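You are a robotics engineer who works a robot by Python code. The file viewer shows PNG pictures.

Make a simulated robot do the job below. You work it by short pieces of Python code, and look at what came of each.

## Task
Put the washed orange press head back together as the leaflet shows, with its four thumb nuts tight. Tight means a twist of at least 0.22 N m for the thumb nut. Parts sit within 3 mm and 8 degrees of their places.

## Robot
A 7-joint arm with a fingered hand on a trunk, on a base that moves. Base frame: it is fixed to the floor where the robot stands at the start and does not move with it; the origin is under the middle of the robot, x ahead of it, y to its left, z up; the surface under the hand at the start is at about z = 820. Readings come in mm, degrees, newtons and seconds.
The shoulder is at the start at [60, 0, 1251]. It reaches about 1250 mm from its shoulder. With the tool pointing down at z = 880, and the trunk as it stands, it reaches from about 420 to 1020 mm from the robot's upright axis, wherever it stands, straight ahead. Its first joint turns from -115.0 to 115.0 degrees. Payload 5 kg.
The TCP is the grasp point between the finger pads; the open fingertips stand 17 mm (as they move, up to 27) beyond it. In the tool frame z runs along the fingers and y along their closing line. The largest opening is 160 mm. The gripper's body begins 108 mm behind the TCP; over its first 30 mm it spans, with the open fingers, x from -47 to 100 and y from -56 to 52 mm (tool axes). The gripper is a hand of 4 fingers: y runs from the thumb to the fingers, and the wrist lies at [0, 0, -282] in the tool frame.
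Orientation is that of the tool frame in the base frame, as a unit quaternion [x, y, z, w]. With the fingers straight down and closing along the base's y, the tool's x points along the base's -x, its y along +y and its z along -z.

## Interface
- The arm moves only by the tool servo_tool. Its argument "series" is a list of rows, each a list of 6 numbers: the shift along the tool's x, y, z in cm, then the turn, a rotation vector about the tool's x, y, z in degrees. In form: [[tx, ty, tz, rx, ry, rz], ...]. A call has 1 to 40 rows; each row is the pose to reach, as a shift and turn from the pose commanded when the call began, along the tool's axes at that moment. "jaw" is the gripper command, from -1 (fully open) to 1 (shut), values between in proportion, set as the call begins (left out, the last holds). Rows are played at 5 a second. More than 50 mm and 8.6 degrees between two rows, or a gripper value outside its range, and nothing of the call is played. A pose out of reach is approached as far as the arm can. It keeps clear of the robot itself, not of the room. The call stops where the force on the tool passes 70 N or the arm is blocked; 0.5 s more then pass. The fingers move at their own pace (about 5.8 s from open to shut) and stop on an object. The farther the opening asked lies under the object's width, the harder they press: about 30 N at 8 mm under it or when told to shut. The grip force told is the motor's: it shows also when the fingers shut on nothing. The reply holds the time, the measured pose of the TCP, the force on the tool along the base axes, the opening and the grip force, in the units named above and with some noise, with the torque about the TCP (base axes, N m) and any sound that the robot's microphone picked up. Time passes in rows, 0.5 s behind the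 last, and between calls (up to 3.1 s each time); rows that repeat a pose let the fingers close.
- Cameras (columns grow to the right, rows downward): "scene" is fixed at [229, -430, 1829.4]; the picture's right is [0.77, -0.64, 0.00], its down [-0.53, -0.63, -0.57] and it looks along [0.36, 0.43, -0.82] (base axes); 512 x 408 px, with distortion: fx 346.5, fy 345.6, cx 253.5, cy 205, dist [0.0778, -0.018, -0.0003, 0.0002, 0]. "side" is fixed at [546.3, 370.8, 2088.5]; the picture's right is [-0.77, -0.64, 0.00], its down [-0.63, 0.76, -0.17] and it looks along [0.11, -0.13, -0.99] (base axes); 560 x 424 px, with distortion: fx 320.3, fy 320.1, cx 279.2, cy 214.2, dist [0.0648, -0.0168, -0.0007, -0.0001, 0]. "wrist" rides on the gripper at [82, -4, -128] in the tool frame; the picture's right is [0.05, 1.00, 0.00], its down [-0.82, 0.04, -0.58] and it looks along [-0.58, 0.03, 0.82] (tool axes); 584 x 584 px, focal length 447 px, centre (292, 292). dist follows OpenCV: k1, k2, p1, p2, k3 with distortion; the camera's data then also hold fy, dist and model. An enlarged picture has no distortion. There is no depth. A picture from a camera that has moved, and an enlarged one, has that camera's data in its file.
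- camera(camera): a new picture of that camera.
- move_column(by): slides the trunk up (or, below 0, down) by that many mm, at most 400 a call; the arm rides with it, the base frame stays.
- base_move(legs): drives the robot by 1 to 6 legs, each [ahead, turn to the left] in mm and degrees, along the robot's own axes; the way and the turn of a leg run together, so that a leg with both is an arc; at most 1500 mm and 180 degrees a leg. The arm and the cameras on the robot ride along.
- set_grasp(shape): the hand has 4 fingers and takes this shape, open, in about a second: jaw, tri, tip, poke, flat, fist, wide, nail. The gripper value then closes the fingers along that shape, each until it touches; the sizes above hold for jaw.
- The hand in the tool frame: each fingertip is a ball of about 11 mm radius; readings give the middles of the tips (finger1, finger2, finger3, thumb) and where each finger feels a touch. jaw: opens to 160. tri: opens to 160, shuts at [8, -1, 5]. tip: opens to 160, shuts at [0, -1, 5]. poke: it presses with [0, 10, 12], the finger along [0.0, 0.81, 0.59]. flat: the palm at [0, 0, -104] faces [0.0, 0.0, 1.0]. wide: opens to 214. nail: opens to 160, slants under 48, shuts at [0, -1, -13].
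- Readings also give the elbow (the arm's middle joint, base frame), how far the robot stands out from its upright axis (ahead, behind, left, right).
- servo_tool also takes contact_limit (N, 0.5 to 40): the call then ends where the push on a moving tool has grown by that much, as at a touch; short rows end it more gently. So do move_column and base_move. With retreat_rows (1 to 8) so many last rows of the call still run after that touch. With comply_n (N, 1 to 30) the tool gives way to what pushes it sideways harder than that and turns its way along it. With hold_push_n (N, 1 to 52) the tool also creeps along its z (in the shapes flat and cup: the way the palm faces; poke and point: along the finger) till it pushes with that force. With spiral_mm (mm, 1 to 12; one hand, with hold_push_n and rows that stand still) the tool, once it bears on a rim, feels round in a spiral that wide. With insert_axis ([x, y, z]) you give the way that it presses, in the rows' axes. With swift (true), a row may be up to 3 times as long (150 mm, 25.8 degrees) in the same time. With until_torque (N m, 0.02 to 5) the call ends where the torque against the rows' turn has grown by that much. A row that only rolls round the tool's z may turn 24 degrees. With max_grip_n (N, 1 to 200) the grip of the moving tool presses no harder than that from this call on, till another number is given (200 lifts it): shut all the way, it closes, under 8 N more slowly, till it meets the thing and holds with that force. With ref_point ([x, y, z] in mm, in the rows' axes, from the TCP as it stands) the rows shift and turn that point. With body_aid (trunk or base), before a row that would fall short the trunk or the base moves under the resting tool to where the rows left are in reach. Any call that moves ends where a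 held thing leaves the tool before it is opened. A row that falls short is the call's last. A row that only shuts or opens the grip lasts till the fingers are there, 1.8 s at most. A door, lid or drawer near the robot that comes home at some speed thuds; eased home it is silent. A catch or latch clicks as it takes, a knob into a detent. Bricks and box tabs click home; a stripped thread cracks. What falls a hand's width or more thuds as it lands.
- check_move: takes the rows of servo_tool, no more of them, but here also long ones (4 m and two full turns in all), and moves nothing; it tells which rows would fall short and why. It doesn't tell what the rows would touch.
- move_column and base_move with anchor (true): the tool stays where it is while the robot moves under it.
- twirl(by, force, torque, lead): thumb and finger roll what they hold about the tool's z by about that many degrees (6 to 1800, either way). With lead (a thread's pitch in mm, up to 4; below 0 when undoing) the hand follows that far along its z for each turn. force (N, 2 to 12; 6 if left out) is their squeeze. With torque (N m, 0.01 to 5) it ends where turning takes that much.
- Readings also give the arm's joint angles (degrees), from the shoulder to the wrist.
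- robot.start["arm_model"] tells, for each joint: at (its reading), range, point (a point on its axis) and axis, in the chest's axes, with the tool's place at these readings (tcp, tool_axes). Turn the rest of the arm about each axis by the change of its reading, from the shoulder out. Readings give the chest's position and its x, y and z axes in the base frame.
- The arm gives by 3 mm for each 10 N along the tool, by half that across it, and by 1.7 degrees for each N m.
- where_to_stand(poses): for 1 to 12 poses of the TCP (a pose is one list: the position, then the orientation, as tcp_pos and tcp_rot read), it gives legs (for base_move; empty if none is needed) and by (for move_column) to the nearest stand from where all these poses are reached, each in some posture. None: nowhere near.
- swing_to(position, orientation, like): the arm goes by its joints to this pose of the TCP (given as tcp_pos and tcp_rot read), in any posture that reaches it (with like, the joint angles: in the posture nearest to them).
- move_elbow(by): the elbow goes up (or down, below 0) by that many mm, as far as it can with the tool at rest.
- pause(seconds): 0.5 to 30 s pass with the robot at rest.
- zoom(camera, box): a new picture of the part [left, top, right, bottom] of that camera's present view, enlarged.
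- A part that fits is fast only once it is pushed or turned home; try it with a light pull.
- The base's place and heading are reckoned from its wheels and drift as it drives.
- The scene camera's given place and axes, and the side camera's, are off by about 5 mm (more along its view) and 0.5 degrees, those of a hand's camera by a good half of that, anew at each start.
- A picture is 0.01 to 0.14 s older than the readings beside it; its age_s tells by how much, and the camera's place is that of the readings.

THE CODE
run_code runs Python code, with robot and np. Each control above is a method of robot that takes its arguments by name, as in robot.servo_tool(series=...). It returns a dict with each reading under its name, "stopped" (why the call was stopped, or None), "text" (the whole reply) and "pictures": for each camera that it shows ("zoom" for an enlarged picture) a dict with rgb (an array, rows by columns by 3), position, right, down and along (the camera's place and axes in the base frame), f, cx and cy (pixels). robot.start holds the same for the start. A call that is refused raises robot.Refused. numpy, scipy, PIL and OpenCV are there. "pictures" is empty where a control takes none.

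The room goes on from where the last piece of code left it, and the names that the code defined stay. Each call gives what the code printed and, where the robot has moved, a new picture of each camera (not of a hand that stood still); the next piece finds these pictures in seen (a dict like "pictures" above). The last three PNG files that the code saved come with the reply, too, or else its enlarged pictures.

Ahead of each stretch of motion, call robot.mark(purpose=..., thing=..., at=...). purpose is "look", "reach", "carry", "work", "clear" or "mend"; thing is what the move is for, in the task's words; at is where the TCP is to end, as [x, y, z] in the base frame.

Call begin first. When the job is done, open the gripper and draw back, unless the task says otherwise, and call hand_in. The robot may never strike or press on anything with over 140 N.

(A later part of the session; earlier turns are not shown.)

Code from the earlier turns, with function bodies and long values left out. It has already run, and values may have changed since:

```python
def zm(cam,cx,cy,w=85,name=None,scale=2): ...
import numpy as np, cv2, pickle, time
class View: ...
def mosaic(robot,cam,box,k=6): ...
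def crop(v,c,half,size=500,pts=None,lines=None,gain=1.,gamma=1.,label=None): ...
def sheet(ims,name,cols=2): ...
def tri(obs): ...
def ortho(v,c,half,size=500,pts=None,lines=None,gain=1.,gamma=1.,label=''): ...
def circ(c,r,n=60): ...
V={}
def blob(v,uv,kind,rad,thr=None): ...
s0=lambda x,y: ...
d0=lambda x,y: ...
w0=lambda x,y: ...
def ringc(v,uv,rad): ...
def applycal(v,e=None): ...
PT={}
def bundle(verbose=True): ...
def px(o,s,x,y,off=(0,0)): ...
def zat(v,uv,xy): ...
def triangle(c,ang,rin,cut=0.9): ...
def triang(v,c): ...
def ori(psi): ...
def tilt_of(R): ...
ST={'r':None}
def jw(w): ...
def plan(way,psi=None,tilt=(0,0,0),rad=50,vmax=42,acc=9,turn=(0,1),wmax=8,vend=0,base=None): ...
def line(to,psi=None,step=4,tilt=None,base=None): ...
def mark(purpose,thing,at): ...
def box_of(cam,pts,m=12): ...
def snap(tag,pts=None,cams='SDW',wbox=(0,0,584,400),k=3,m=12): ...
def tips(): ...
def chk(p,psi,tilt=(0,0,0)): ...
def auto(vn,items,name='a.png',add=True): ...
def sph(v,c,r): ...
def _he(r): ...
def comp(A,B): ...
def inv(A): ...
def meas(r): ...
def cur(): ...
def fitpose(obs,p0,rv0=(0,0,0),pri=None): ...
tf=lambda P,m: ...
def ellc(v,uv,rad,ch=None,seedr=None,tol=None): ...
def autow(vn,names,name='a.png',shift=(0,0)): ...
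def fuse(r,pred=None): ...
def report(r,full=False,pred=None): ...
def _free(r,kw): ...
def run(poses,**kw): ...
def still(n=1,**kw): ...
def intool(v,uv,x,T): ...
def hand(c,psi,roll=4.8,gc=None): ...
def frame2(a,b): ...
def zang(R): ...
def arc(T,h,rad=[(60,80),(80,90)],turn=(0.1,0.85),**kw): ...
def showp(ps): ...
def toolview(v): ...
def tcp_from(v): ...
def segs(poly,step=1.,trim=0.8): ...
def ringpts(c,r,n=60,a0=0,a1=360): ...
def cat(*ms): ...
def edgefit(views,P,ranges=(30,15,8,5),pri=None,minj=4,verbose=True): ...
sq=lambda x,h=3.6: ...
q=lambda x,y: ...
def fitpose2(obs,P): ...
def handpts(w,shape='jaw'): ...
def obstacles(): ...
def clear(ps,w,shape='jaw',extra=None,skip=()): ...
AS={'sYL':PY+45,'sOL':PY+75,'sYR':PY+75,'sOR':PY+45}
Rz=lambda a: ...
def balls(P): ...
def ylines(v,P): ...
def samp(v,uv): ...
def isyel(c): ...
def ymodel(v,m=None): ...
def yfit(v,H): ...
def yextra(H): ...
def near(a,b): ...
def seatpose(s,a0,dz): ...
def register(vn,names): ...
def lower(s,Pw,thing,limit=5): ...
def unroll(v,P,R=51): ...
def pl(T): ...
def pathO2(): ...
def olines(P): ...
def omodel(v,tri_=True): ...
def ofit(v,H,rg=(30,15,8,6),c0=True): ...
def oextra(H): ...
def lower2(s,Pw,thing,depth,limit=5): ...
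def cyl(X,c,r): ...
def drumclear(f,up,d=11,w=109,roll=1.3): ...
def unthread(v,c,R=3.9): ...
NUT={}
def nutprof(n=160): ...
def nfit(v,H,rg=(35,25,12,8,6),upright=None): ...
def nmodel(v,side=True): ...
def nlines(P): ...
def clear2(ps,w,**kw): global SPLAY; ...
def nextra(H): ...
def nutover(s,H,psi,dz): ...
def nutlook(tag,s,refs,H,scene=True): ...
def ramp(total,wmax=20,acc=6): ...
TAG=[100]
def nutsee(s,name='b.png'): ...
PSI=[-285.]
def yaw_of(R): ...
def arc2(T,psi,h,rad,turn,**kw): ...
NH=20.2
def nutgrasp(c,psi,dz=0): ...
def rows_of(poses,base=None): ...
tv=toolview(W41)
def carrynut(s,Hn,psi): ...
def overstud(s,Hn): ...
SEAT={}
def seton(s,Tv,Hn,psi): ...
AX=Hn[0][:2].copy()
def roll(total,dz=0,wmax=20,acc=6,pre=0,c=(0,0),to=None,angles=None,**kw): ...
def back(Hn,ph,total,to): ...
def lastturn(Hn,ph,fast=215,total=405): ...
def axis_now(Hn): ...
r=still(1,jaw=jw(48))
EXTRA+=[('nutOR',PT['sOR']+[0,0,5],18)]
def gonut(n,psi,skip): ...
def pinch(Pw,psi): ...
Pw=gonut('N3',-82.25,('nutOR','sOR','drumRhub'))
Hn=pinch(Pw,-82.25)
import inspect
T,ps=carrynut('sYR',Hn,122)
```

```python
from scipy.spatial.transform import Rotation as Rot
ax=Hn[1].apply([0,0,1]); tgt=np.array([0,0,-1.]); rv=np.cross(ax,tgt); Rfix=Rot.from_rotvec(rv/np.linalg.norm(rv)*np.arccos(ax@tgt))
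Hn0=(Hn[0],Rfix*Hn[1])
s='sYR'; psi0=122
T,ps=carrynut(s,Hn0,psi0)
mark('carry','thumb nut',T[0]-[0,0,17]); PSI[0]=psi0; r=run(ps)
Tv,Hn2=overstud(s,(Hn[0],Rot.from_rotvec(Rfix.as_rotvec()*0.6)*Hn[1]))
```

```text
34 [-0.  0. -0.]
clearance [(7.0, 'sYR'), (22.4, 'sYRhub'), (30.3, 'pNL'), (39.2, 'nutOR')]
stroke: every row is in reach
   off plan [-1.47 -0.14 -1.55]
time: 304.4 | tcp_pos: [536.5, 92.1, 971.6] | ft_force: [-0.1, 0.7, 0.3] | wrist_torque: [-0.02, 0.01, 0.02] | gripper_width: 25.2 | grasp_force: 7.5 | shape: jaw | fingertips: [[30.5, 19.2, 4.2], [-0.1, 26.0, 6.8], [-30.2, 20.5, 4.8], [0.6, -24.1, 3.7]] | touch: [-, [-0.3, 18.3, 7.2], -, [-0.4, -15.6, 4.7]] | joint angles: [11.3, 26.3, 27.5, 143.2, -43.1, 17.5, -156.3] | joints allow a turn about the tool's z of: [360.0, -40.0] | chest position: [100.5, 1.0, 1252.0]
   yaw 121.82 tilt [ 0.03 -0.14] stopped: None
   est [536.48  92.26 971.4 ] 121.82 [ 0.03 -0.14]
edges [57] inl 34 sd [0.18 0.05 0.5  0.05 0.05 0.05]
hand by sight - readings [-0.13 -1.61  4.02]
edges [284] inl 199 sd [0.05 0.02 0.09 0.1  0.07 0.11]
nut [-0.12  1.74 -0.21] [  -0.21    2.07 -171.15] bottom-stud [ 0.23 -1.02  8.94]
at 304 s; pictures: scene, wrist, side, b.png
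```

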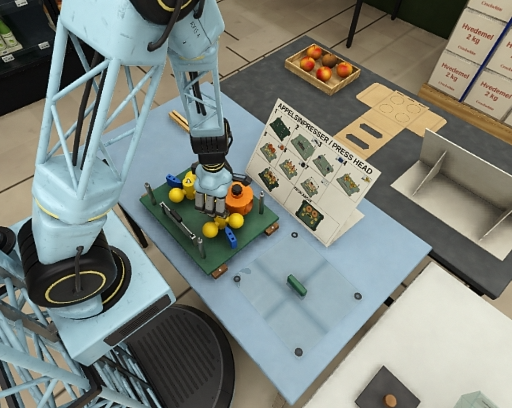

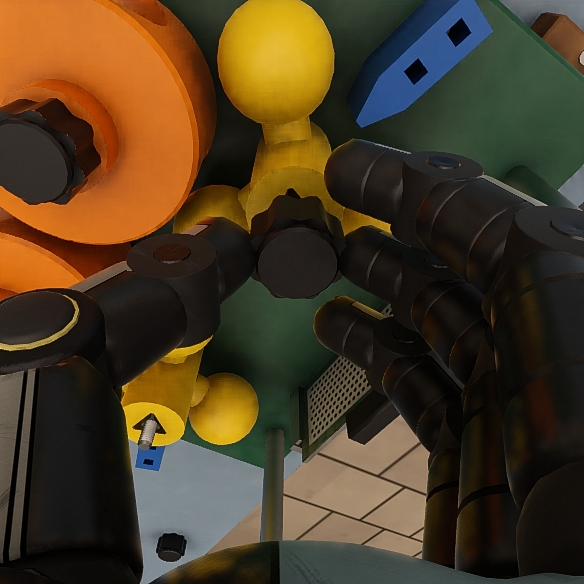

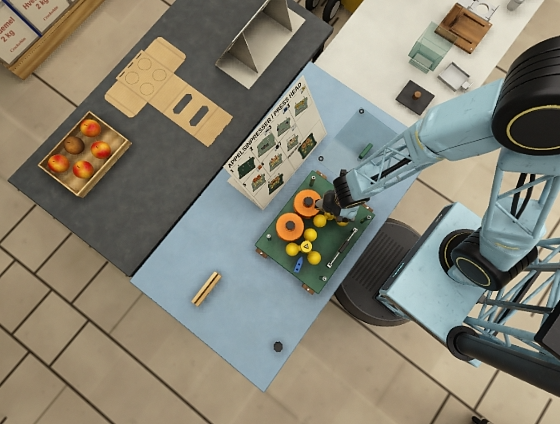

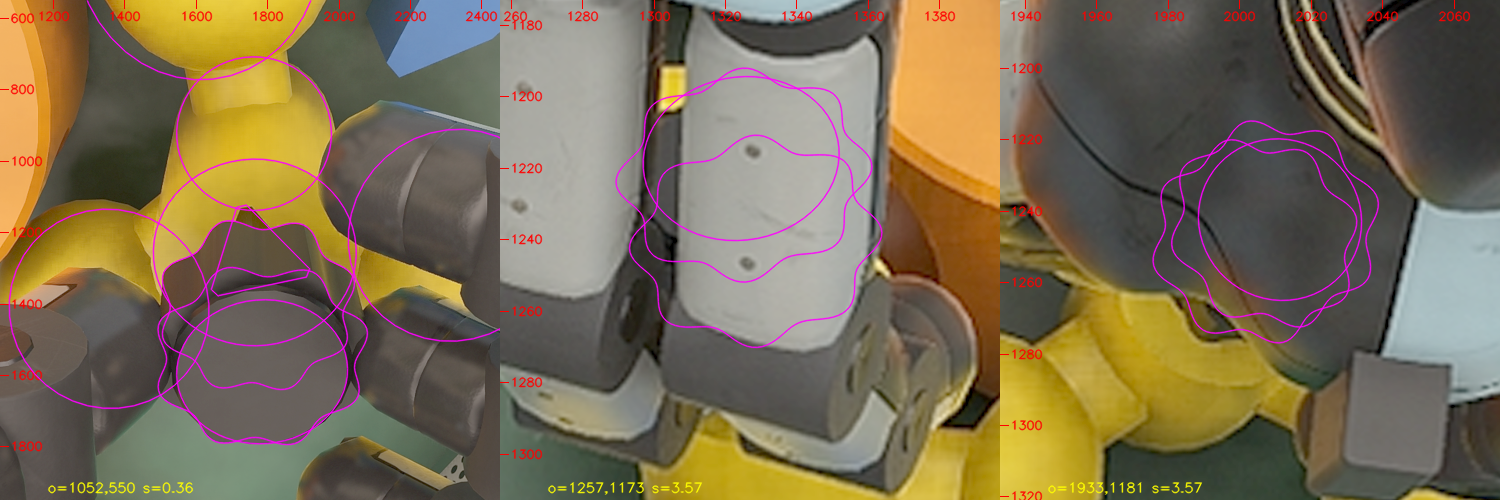

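```python
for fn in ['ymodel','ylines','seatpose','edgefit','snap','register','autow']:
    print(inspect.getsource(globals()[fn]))
print({k:(v[0],zang(v[1])) for k,v in SEAT.items()})
Wv,=snap(900,None,'W',wbox=(0,0,584,584),k=3); tv=toolview(Wv); del V['W900']
H0=comp(inv(cur()),SEAT['sYR'])
sheet([crop(tv,(1752,1100),1100,900,lines=ylines(tv,H0),gamma=.6)],'b.png',1)
```

```text
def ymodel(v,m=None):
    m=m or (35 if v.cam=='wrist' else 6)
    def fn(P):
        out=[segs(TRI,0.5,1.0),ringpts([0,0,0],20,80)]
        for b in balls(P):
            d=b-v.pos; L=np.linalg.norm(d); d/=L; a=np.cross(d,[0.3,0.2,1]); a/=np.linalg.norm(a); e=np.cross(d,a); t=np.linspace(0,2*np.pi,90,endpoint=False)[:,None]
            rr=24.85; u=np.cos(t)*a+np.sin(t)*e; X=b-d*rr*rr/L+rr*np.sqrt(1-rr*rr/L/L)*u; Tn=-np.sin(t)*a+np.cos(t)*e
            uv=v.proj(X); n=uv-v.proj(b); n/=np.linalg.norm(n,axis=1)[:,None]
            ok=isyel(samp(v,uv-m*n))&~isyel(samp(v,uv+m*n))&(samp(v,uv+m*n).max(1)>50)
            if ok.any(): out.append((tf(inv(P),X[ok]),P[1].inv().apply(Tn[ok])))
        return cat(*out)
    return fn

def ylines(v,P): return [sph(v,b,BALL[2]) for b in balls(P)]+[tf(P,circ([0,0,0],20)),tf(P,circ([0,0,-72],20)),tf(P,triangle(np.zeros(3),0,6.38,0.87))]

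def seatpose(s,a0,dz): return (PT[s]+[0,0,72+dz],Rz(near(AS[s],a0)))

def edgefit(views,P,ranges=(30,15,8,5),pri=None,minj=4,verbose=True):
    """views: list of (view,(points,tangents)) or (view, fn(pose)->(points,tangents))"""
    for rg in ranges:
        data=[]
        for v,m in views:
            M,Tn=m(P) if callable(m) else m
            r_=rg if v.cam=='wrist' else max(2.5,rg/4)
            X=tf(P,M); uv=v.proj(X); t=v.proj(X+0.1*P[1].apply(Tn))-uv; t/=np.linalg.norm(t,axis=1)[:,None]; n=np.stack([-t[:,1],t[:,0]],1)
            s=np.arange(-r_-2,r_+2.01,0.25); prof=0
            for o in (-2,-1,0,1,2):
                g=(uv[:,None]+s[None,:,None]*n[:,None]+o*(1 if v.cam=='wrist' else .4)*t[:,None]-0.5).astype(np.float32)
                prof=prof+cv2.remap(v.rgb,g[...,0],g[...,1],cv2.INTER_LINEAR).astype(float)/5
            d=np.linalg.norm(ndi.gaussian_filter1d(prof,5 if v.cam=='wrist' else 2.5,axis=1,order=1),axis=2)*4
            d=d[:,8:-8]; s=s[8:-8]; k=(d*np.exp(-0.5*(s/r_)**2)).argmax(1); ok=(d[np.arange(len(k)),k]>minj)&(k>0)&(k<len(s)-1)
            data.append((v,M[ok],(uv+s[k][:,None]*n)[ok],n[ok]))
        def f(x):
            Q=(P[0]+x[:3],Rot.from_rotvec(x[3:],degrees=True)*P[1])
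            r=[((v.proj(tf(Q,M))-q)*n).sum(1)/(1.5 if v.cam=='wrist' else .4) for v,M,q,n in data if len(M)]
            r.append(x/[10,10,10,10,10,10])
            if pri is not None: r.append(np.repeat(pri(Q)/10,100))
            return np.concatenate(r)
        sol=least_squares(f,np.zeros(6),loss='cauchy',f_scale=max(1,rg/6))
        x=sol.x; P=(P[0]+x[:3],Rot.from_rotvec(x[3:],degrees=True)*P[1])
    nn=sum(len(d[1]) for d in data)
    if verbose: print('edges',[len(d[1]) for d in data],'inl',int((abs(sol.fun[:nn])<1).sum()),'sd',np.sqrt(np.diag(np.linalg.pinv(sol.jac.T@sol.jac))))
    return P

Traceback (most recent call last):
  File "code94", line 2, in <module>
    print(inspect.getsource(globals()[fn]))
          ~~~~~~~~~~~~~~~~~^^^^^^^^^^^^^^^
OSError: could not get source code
at 304 s; pictures: none, as the robot has not moved
```

```python
print({k:(v[0],zang(v[1])) for k,v in SEAT.items()},AS)
Wv,=snap(900,None,'W',wbox=(0,0,584,584),k=3); tv=toolview(Wv); del V['W900']
H0=comp(inv(cur()),SEAT['sYR']); HO=comp(inv(cur()),SEAT['sOR']); HL=comp(inv(cur()),SEAT['sYL'])
sheet([crop(tv,(1500,1400),1450,1100,lines=ylines(tv,H0)+olines(HO)[:3]+ylines(tv,HL),gamma=.6)],'b.png',1)
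```

```text
{'sOR': (array([626.11, 120.  , 931.12]), np.float64(47.72807873182975)), 'sYL': (array([528.  , 251.18, 931.1 ]), np.float64(48.23850260686922)), 'sYR': (array([535.28,  91.05, 931.1 ]), np.float64(-42.272282690057665))} {'sYL': np.float64(47.727717309942335), 'sOL': np.float64(77.72771730994234), 'sYR': np.float64(77.72771730994234), 'sOR': np.float64(47.727717309942335)}
at 304 s; pictures: b.png
```

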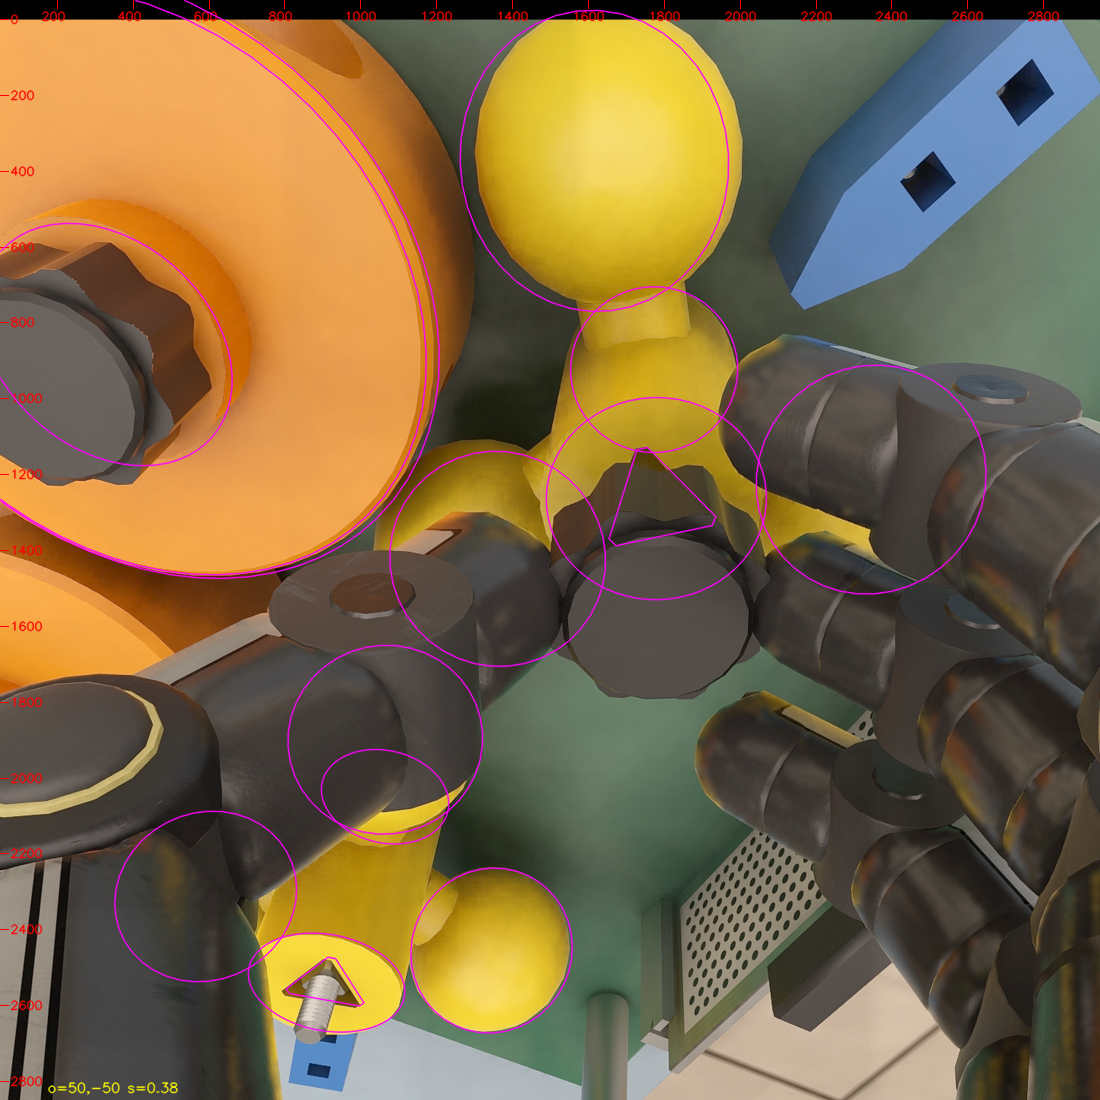

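```python
up=cur()[1].inv().apply([0,0,1])
priU=lambda Q:np.cross(Q[1].apply([0,0,1]),up)/np.radians(0.1)
def mY(tv,half=80):
    def m(P):
        c=tf(inv(P),tv.pos); a=np.degrees(np.arctan2(c[1],c[0])); M,Tn=ymodel(tv)(P); k=M[:,2]<-5
        return cat(ringpts([0,0,0],19.95,60,a-half,a+half),(M[k],Tn[k]))
    return m
for d in (-3.5,):
    Hd=edgefit([(tv,mY(tv))],comp(H0,(np.zeros(3),Rz(d))),(30,15,8,6),minj=1,pri=priU); Pw_=comp(cur(),Hd); print(Pw_[0]-SEAT['sYR'][0],zang(Pw_[1]))
HLf=edgefit([(tv,ymodel(tv))],HL,(15,8,6),minj=1,pri=priU); P_=comp(cur(),HLf); print('left',P_[0]-SEAT['sYL'][0],zang(P_[1]))
Hn2=nfit(tv,Hn2); rel=comp(inv(Hd),Hn2); print('nut bottom rel hub', tf(rel,[0,0,-NH]), 'by readings',tf(comp(cur(),Hn2),[0,0,-NH])-PT['sYR'])
sheet([crop(tv,(1752,1000),950,900,lines=ylines(tv,Hd)+nlines(Hn2),gamma=.6),crop(tv,(1752,1100),450,900,gamma=.8)],'b.png',2)
```

```text
edges [67] inl 47 sd [0.09 0.04 0.28 0.1  0.1  0.12]
[0.94 0.3  0.36] -46.51858147478991
edges [223] inl 165 sd [0.35 0.12 0.28 0.07 0.08 0.14]
left [0.91 0.28 0.72] 49.000745126334465
edges [283] inl 201 sd [0.05 0.02 0.09 0.1  0.07 0.11]
nut bottom rel hub [-0.59 -0.22 19.96] by readings [0.36 0.59 4.92]
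at 304 s; pictures: b.png
```

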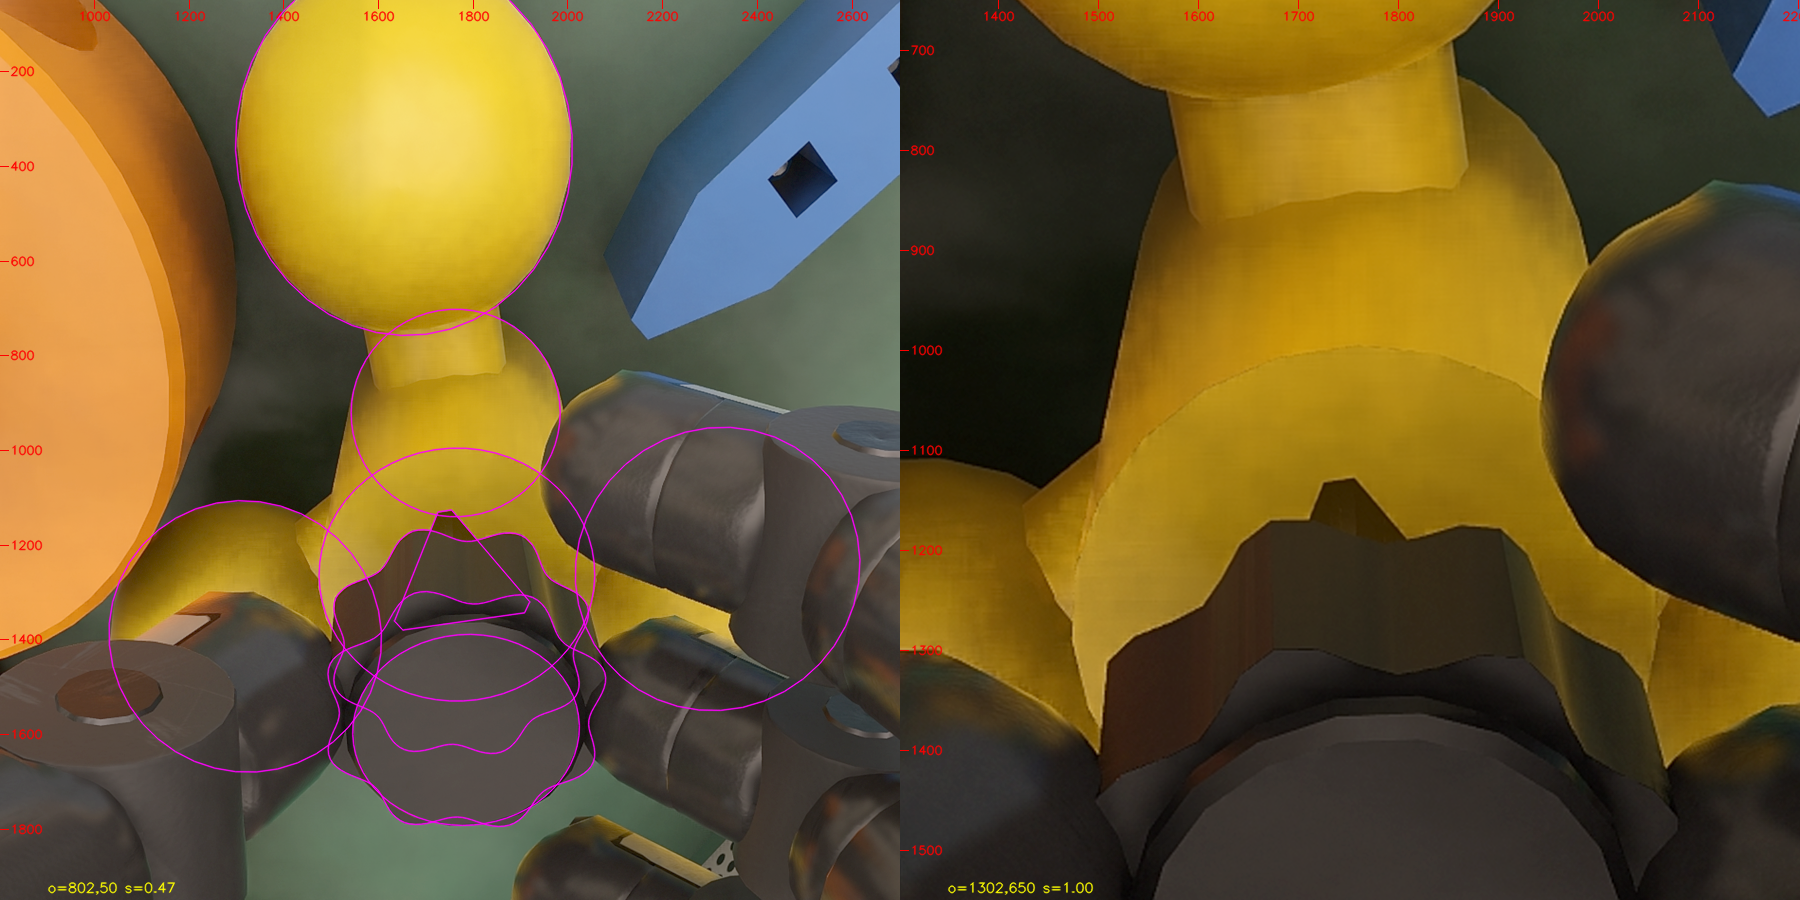

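```python
SEAT['sYR']=(SEAT['sYR'][0],Rz(-46.5)); SEAT['sYL']=(SEAT['sYL'][0],Rz(49.0))
Tv=(cur()[0]-[0.92,0.3,0.5],cur()[1])
src=inspect.getsource(nutsee).replace("seatpose(s,0,-87.4)","SEAT[s]").replace("'| hub-stud by readings',","'| hub yaw %.1f'%zang(comp(cur(),Hd)[1]),'| hub-stud by readings',").replace("+[tf(Hd,circ([0,0,0],20))]","+ylines(tv,Hd)").replace("crop(tv,(1752,1400),500,500","crop(tv,(1752,1200),900,700").replace("60,500,gamma","60,700,gamma")
NUTSEE_SRC=src; exec(src)
r=seton(s,Tv,Hn2,psi0); Hn,ph,gap=nutsee(s)
```

```text
lean 1.9188165309542997
shift [ 0.43 -0.34 -2.08]
time: 307.5 | tcp_pos: [536.5, 91.7, 957.2] | ft_force: [-2.1, 0.2, -0.2] | wrist_torque: [-0.04, 0.05, -0.01] | gripper_width: 24.2 | grasp_force: 5.4 | shape: jaw | fingertips: [[30.7, 20.4, 5.0], [-0.1, 26.0, 6.8], [-30.5, 20.5, 5.0], [-0.1, -25.5, 4.9]] | touch: [-, [-0.8, 18.1, 7.0], -, [-0.1, -14.6, 4.9]] | joint angles: [11.4, 28.6, 27.2, 142.8, -47.5, 16.8, -152.6] | joints allow a turn about the tool's z of: [360.0, -40.0] | chest position: [100.5, 0.7, 1251.6] | stopped in row 13: the force on the tool changed by as much as was asked; the commanded pose now lies on the row's line, as far along as the tool got
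   yaw 121.90 tilt [0.25 0.24] stopped: stopped in row 13: the force on the tool changed by as much as was asked; the commanded pose now lies on the row's line, as far along as the tool got
   est [536.7   92.03 957.61] 121.90 [0.25 0.24]
bottom-stud [ 0.44  0.44 -8.87]
   NUT in tool [-0.23  1.31  0.21] hollow at 0.4 | over hub [-0.54 -0.    5.41] | world phase 9.0 tilt [-0.02 -0.15] | hub yaw -46.6 | hub-stud by readings [  0.58   0.1  -14.7 ]
at 307 s; pictures: scene, wrist, side, b.png
```

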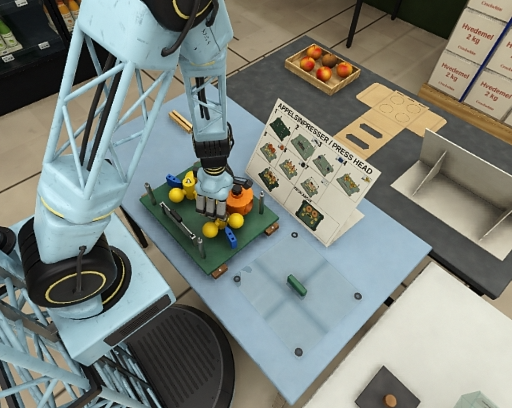

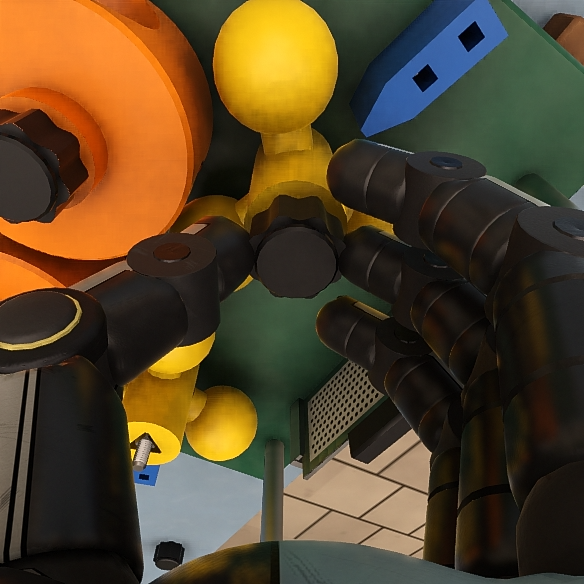

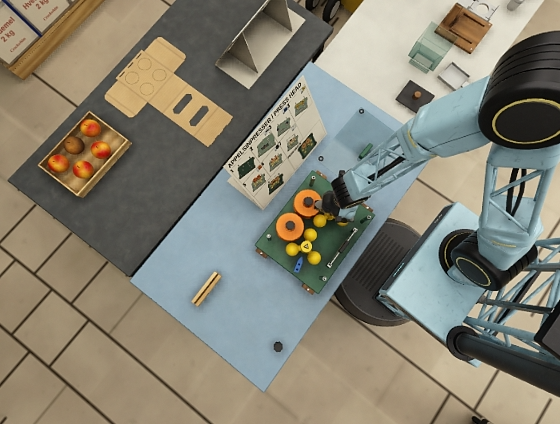

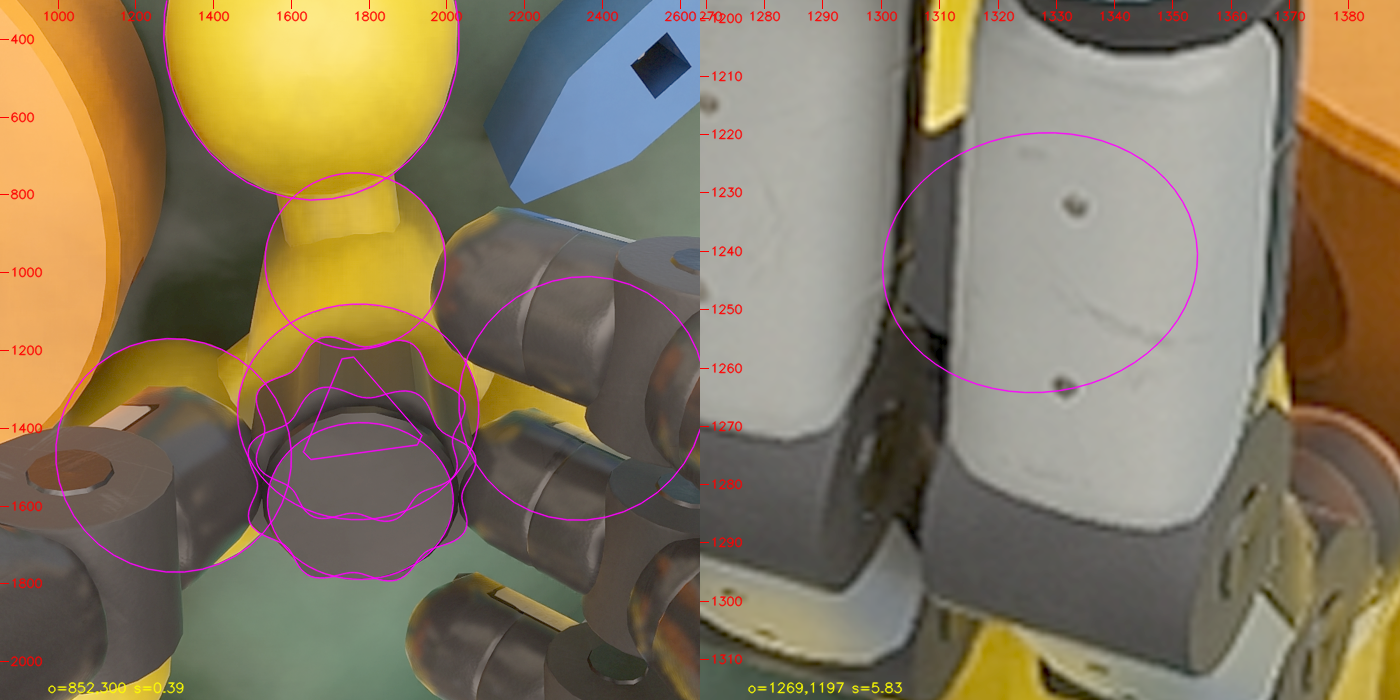

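```python
test=[(PT[s]+[0,0,4],ori(a)) for a in np.arange(0,360,10)]
c=clear(test,43,skip=('sYR','sYRhub')); assert c>5
mark('work','thumb nut',cur()[0]-[0,0,8]); AX=Hn[0][:2].copy()
r=roll(405,1.4,wmax=18,acc=5,c=AX,until_torque=0.15); Hn,ph,gap=nutsee(s)
```

```text
clearance [(11.2, 'nutOR'), (15.4, 'drumR'), (20.7, 'sOR'), (21.7, 'drumRhub')]
   off plan [ 0.61  0.34 -0.43]
time: 312.9 | tcp_pos: [537.6, 91.8, 955.8] | ft_force: [-1.7, -0.7, 0.2] | wrist_torque: [0.0, 0.03, 0.04] | gripper_width: 23.6 | grasp_force: 3.2 | shape: jaw | fingertips: [[30.1, 20.7, 6.4], [-0.1, 26.0, 6.8], [-29.7, 21.8, 5.9], [0.6, -25.2, 5.0]] | touch: [-, [0.2, 18.0, 6.7], -, [-0.3, -15.4, 5.1]] | joint angles: [-62.2, 41.0, -55.6, 143.0, 74.0, 34.6, 136.3] | joints allow a turn about the tool's z of: [40.0, -360.0] | chest position: [101.0, 0.6, 1252.2]
   yaw -282.82 tilt [0.22 0.11] stopped: None
   est [537.01  91.2  955.97] -282.82 [0.22 0.11]
   NUT in tool [-0.15  1.43  0.58] hollow at -1.6 | over hub [-0.21  0.23  4.56] | world phase 11.3 tilt [-0.2  -0.04] | hub yaw -47.2 | hub-stud by readings [  0.29   0.21 -15.86]
at 313 s; pictures: scene, wrist, side, b.png
```

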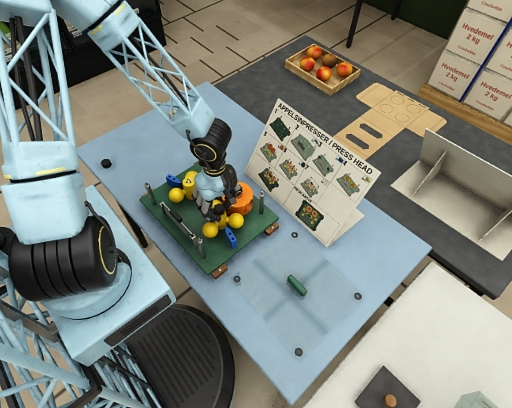

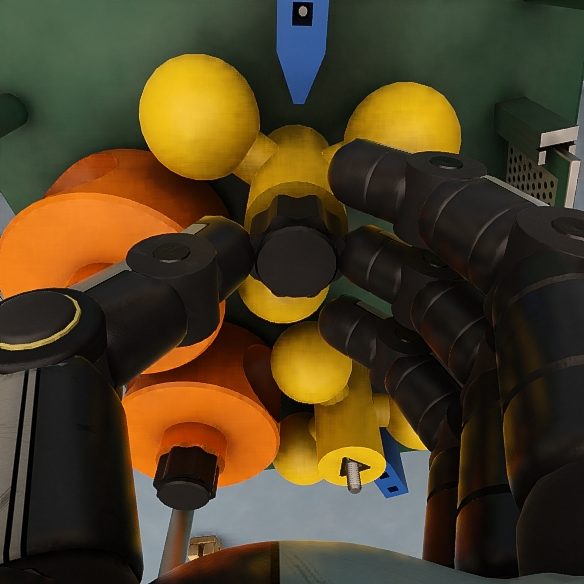

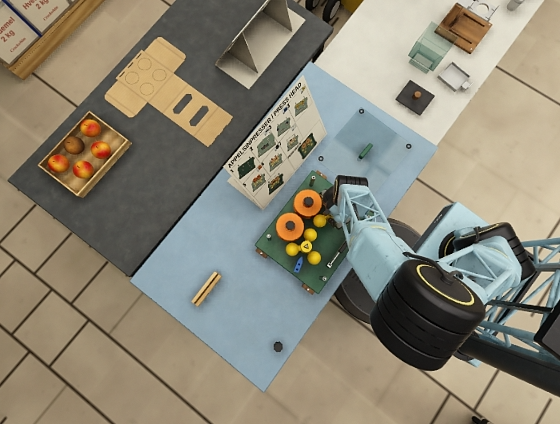

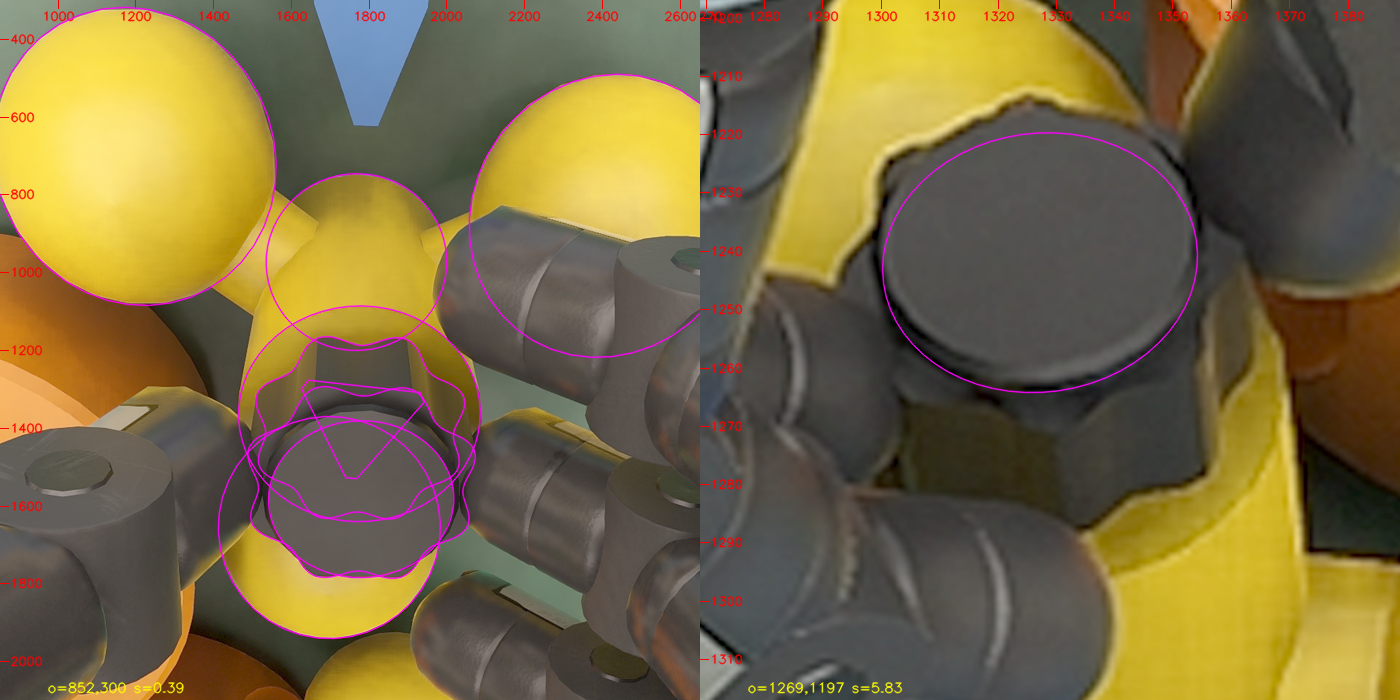

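```python
back(Hn,ph,405,(0,0.8)); r=roll(407,1.4,wmax=18,pre=1,c=AX,jaw=jw(23),max_grip_n=10,until_torque=0.15); Hn,ph,gap=nutsee(s)
```

```text
off plan [ 0.08  0.47 -0.43]
time: 319.1 | tcp_pos: [536.9, 92.2, 952.0] | ft_force: [1.1, -0.1, 0.8] | wrist_torque: [-0.03, 0.03, -0.03] | gripper_width: 43.9 | grasp_force: 0.1 | shape: jaw | fingertips: [[29.8, 31.8, 6.4], [0.1, 31.5, 5.9], [-30.4, 32.2, 6.2], [-0.4, -34.0, 4.4]] | joint angles: [9.5, 28.8, 25.3, 143.0, -49.1, 15.8, -152.8] | joints allow a turn about the tool's z of: [360.0, -40.0] | chest position: [101.4, 0.8, 1252.0]
   yaw 123.79 tilt [0.08 0.06] stopped: None
   est [536.47  92.37 952.01] 123.79 [0.08 0.06]
   off plan [ 1.24 -0.63 -0.41]
time: 325.7 | tcp_pos: [538.2, 91.5, 950.6] | ft_force: [0.8, -3.6, 2.0] | wrist_torque: [-0.03, 0.02, 0.03] | gripper_width: 24.3 | grasp_force: 6.9 | shape: jaw | fingertips: [[29.7, 19.2, 4.5], [-0.7, 25.4, 7.3], [-30.1, 18.9, 4.7], [-0.6, -25.1, 3.6]] | touch: [-, [0.7, 18.1, 7.1], -, [-0.2, -15.2, 4.4]] | joint angles: [-61.7, 41.8, -54.8, 142.9, 75.2, 34.5, 136.4] | joints allow a turn about the tool's z of: [40.0, -360.0] | chest position: [100.8, 1.5, 1252.3]
   yaw -283.36 tilt [0.13 0.07] stopped: None
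   est [537.04  91.52 950.46] -283.36 [0.13 0.07]
   NUT in tool [-0.11  1.58 -2.91] hollow at -1.7 | over hub [-0.23  0.24  3.06] | world phase 10.9 tilt [-0.17 -0.1 ] | hub yaw -46.7 | hub-stud by readings [  0.22   0.51 -16.38]
at 326 s; pictures: scene, wrist, side, b.png
```

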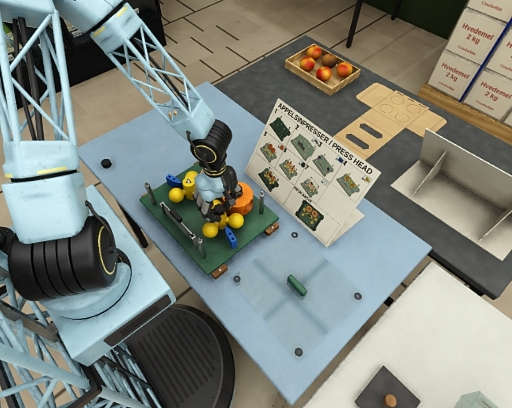

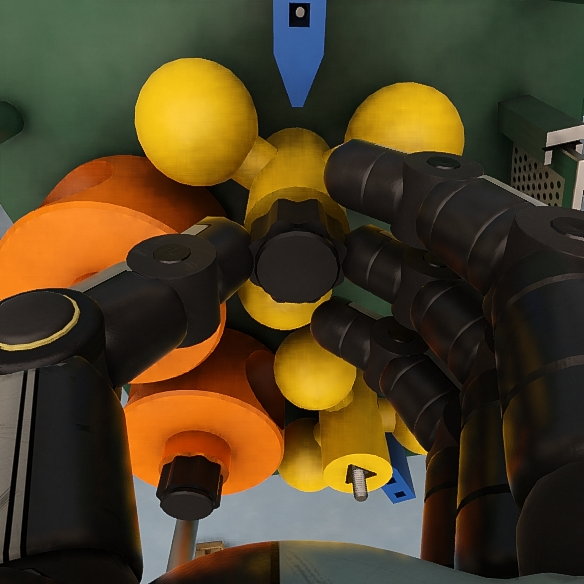

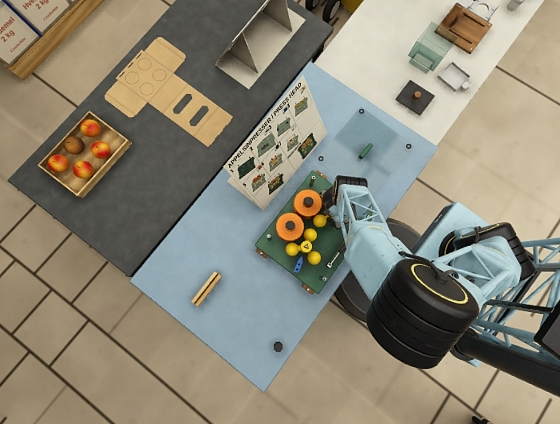

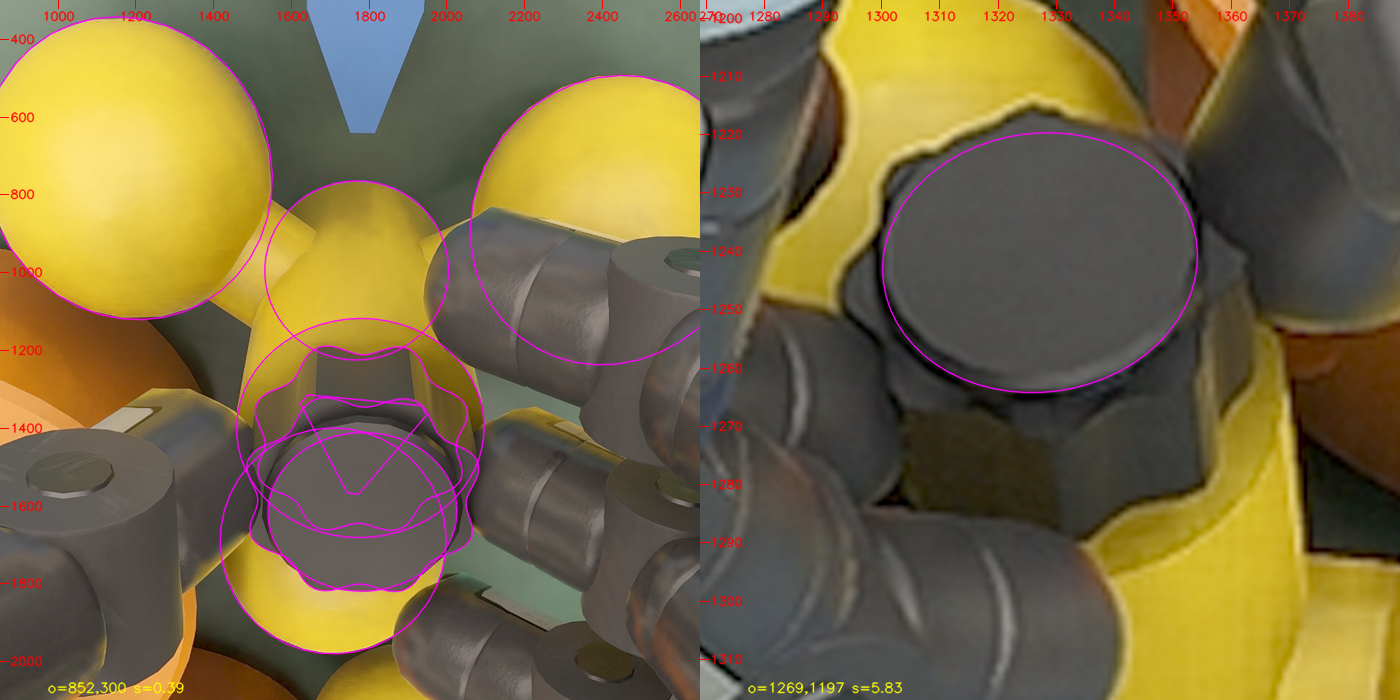

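```python
back(Hn,ph,405,(0,0.8)); r=roll(407,1.4,wmax=18,pre=1,c=AX,jaw=jw(23),max_grip_n=10,until_torque=0.15); Hn,ph,gap=nutsee(s)
```

```text
off plan [ 0.04 -1.27  1.08]
time: 331.8 | tcp_pos: [537.7, 91.4, 950.7] | ft_force: [0.0, 0.0, 0.0] | wrist_torque: [0.03, 0.0, 0.03] | gripper_width: 42.2 | grasp_force: 0.1 | shape: jaw | fingertips: [[30.4, 32.0, 5.9], [0.2, 31.8, 6.9], [-30.8, 32.4, 6.6], [-0.1, -34.2, 3.6]] | joint angles: [9.7, 29.4, 25.3, 142.8, -48.9, 15.9, -152.9] | joints allow a turn about the tool's z of: [360.0, -40.0] | chest position: [100.1, 0.5, 1252.3]
   yaw 123.44 tilt [0.11 0.19] stopped: None
   est [536.94  91.71 950.55] 123.44 [0.11 0.19]
   off plan [ 0.21 -0.39 -0.07]
time: 338.6 | tcp_pos: [537.2, 90.5, 949.4] | ft_force: [2.0, -1.7, -0.4] | wrist_torque: [-0.04, 0.03, 0.03] | gripper_width: 26.4 | grasp_force: 9.9 | shape: jaw | fingertips: [[29.6, 18.7, 4.1], [-0.4, 25.8, 6.5], [-29.8, 18.9, 4.9], [-0.2, -24.6, 4.4]] | touch: [-, [-0.1, 17.1, 5.6], -, [-0.2, -13.6, 4.6]] | joint angles: [-61.3, 41.9, -54.2, 143.0, 76.0, 34.1, 135.9] | joints allow a turn about the tool's z of: [40.0, -360.0] | chest position: [101.1, 0.0, 1251.8]
   yaw -283.65 tilt [0.13 0.11] stopped: None
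   est [537.12  90.95 949.13] -283.65 [0.13 0.11]
   NUT in tool [ 0.02  1.73 -4.09] hollow at -1.3 | over hub [-0.17  0.25  1.75] | world phase 10.1 tilt [-0.15 -0.02] | hub yaw -46.6 | hub-stud by readings [  0.03  -0.08 -15.22]
at 339 s; pictures: scene, wrist, side, b.png
```

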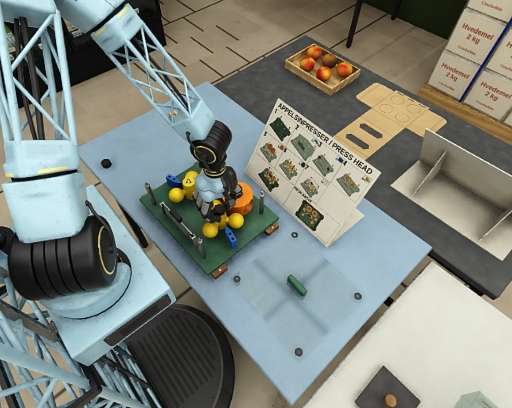

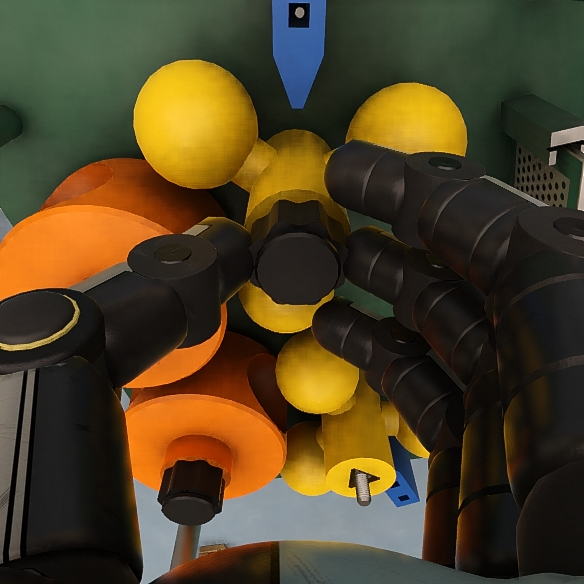

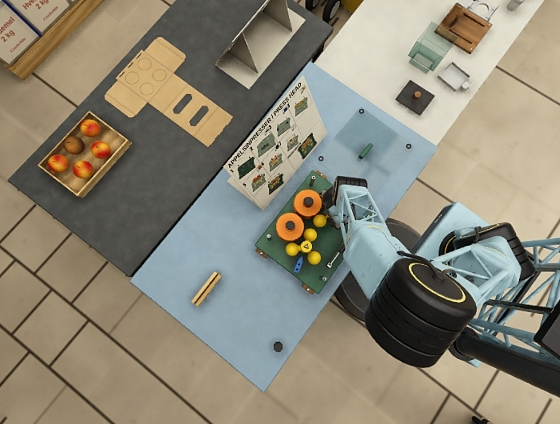

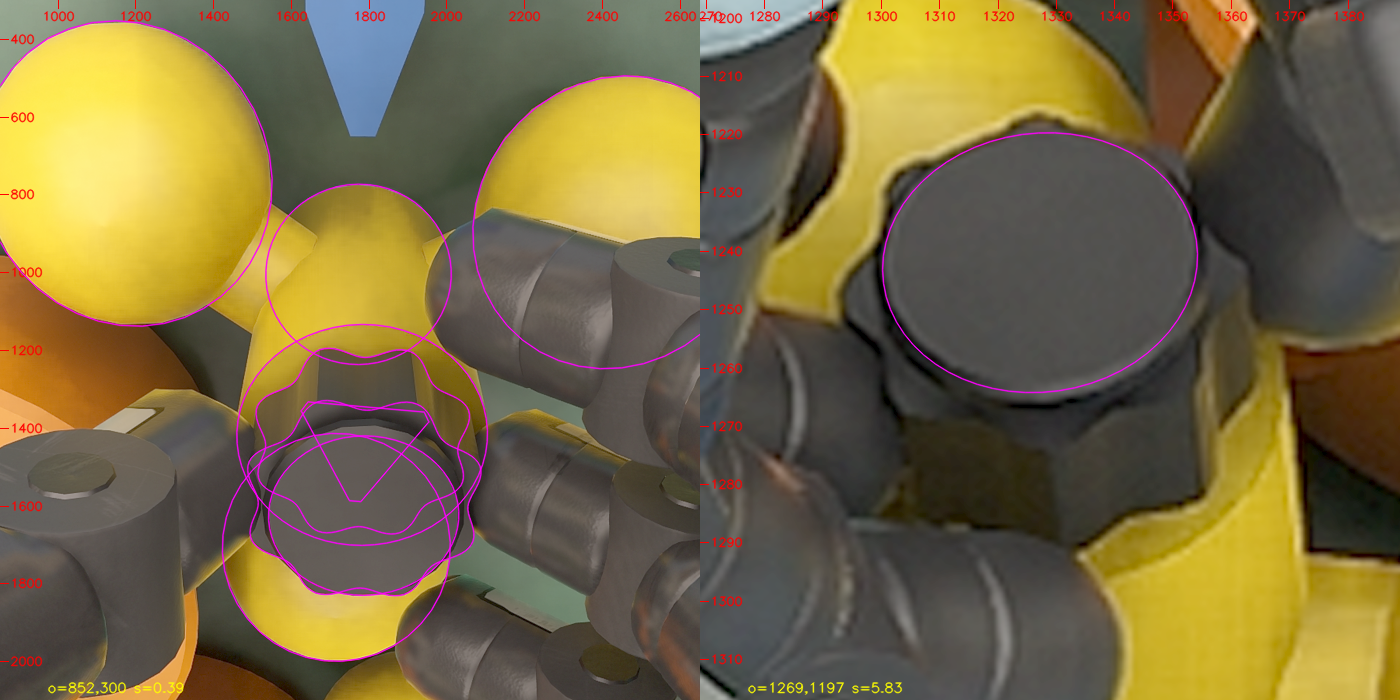

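```python
r=lastturn(Hn,ph); Hn,ph,gap=nutsee(s)
```

```text
off plan [-0.12 -0.99  0.19]
time: 344.7 | tcp_pos: [538.5, 91.1, 950.2] | ft_force: [-0.3, -0.1, -0.2] | wrist_torque: [0.05, -0.01, 0.01] | gripper_width: 43.8 | grasp_force: 0.1 | shape: jaw | fingertips: [[30.5, 31.7, 5.4], [-0.2, 32.0, 6.5], [-30.1, 32.0, 6.0], [0.3, -34.7, 3.6]] | joint angles: [7.9, 29.0, 23.6, 142.9, -47.8, 15.2, -153.0] | joints allow a turn about the tool's z of: [360.0, -40.0] | chest position: [100.9, -0.4, 1252.1]
   yaw 122.73 tilt [0.1  0.12] stopped: None
   est [537.82  91.78 950.08] 122.73 [0.1  0.12]
   off plan [ 0.94  1.59 -0.55]
time: 346.2 | tcp_pos: [538.5, 92.9, 949.8] | ft_force: [2.9, 1.9, -0.5] | mean force: [1.0, 0.74, 0.27] | wrist_torque: [-0.05, 0.13, -0.02] | gripper_width: 24.7 | grasp_force: 25.3 | shape: jaw | fingertips: [[30.1, 10.9, 1.9], [-0.2, 27.4, 7.7], [-30.6, 11.8, 2.7], [0.2, -22.5, 3.3]] | touch: [-, [-0.1, 20.8, 7.5], -, [-0.5, -12.9, 2.8]] | joint angles: [7.6, 29.2, 23.4, 142.6, -47.5, 15.3, -153.1] | joints allow a turn about the tool's z of: [360.0, -40.0] | chest position: [101.3, 0.2, 1252.3]
   yaw 122.71 tilt [0.04 0.17] stopped: None
   est [538.13  92.31 949.9 ] 122.71 [0.04 0.17]
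time: 352.5 | tcp_pos: [533.7, 94.6, 949.6] | ft_force: [-1.8, 1.9, -0.5] | wrist_torque: [-0.11, -0.12, 0.1] | gripper_width: 21.3 | grasp_force: 24.8 | shape: jaw | fingertips: [[29.7, 9.6, 2.5], [-0.2, 27.4, 7.7], [-30.7, 11.0, 2.2], [0.2, -22.5, 3.3]] | touch: [-, [-0.3, 20.2, 7.4], -, [0.0, -12.8, 2.6]] | joint angles: [-40.1, 30.1, -28.5, 143.4, 55.3, 16.6, 10.0] | joints allow a turn about the tool's z of: [180.0, -310.0] | chest position: [100.9, 0.2, 1251.7] | stopped in row 25: the torque grew by the amount asked; the commanded pose is now the measured one
   yaw -139.29 tilt [-0.31  0.01] stopped: stopped in row 25: the torque grew by the amount asked; the commanded pose is now the measured one
   est [532.62  94.41 949.18] -139.29 [-0.31  0.01]
   NUT in tool [-0.02  3.59 -2.6 ] hollow at -1.5 | over hub [ 0.08 -0.39  0.68] | world phase 19.7 tilt [-0.01  0.03] | hub yaw -47.1 | hub-stud by readings [ -0.06   0.98 -15.58]
at 352 s; pictures: scene, wrist, side, b.png
```

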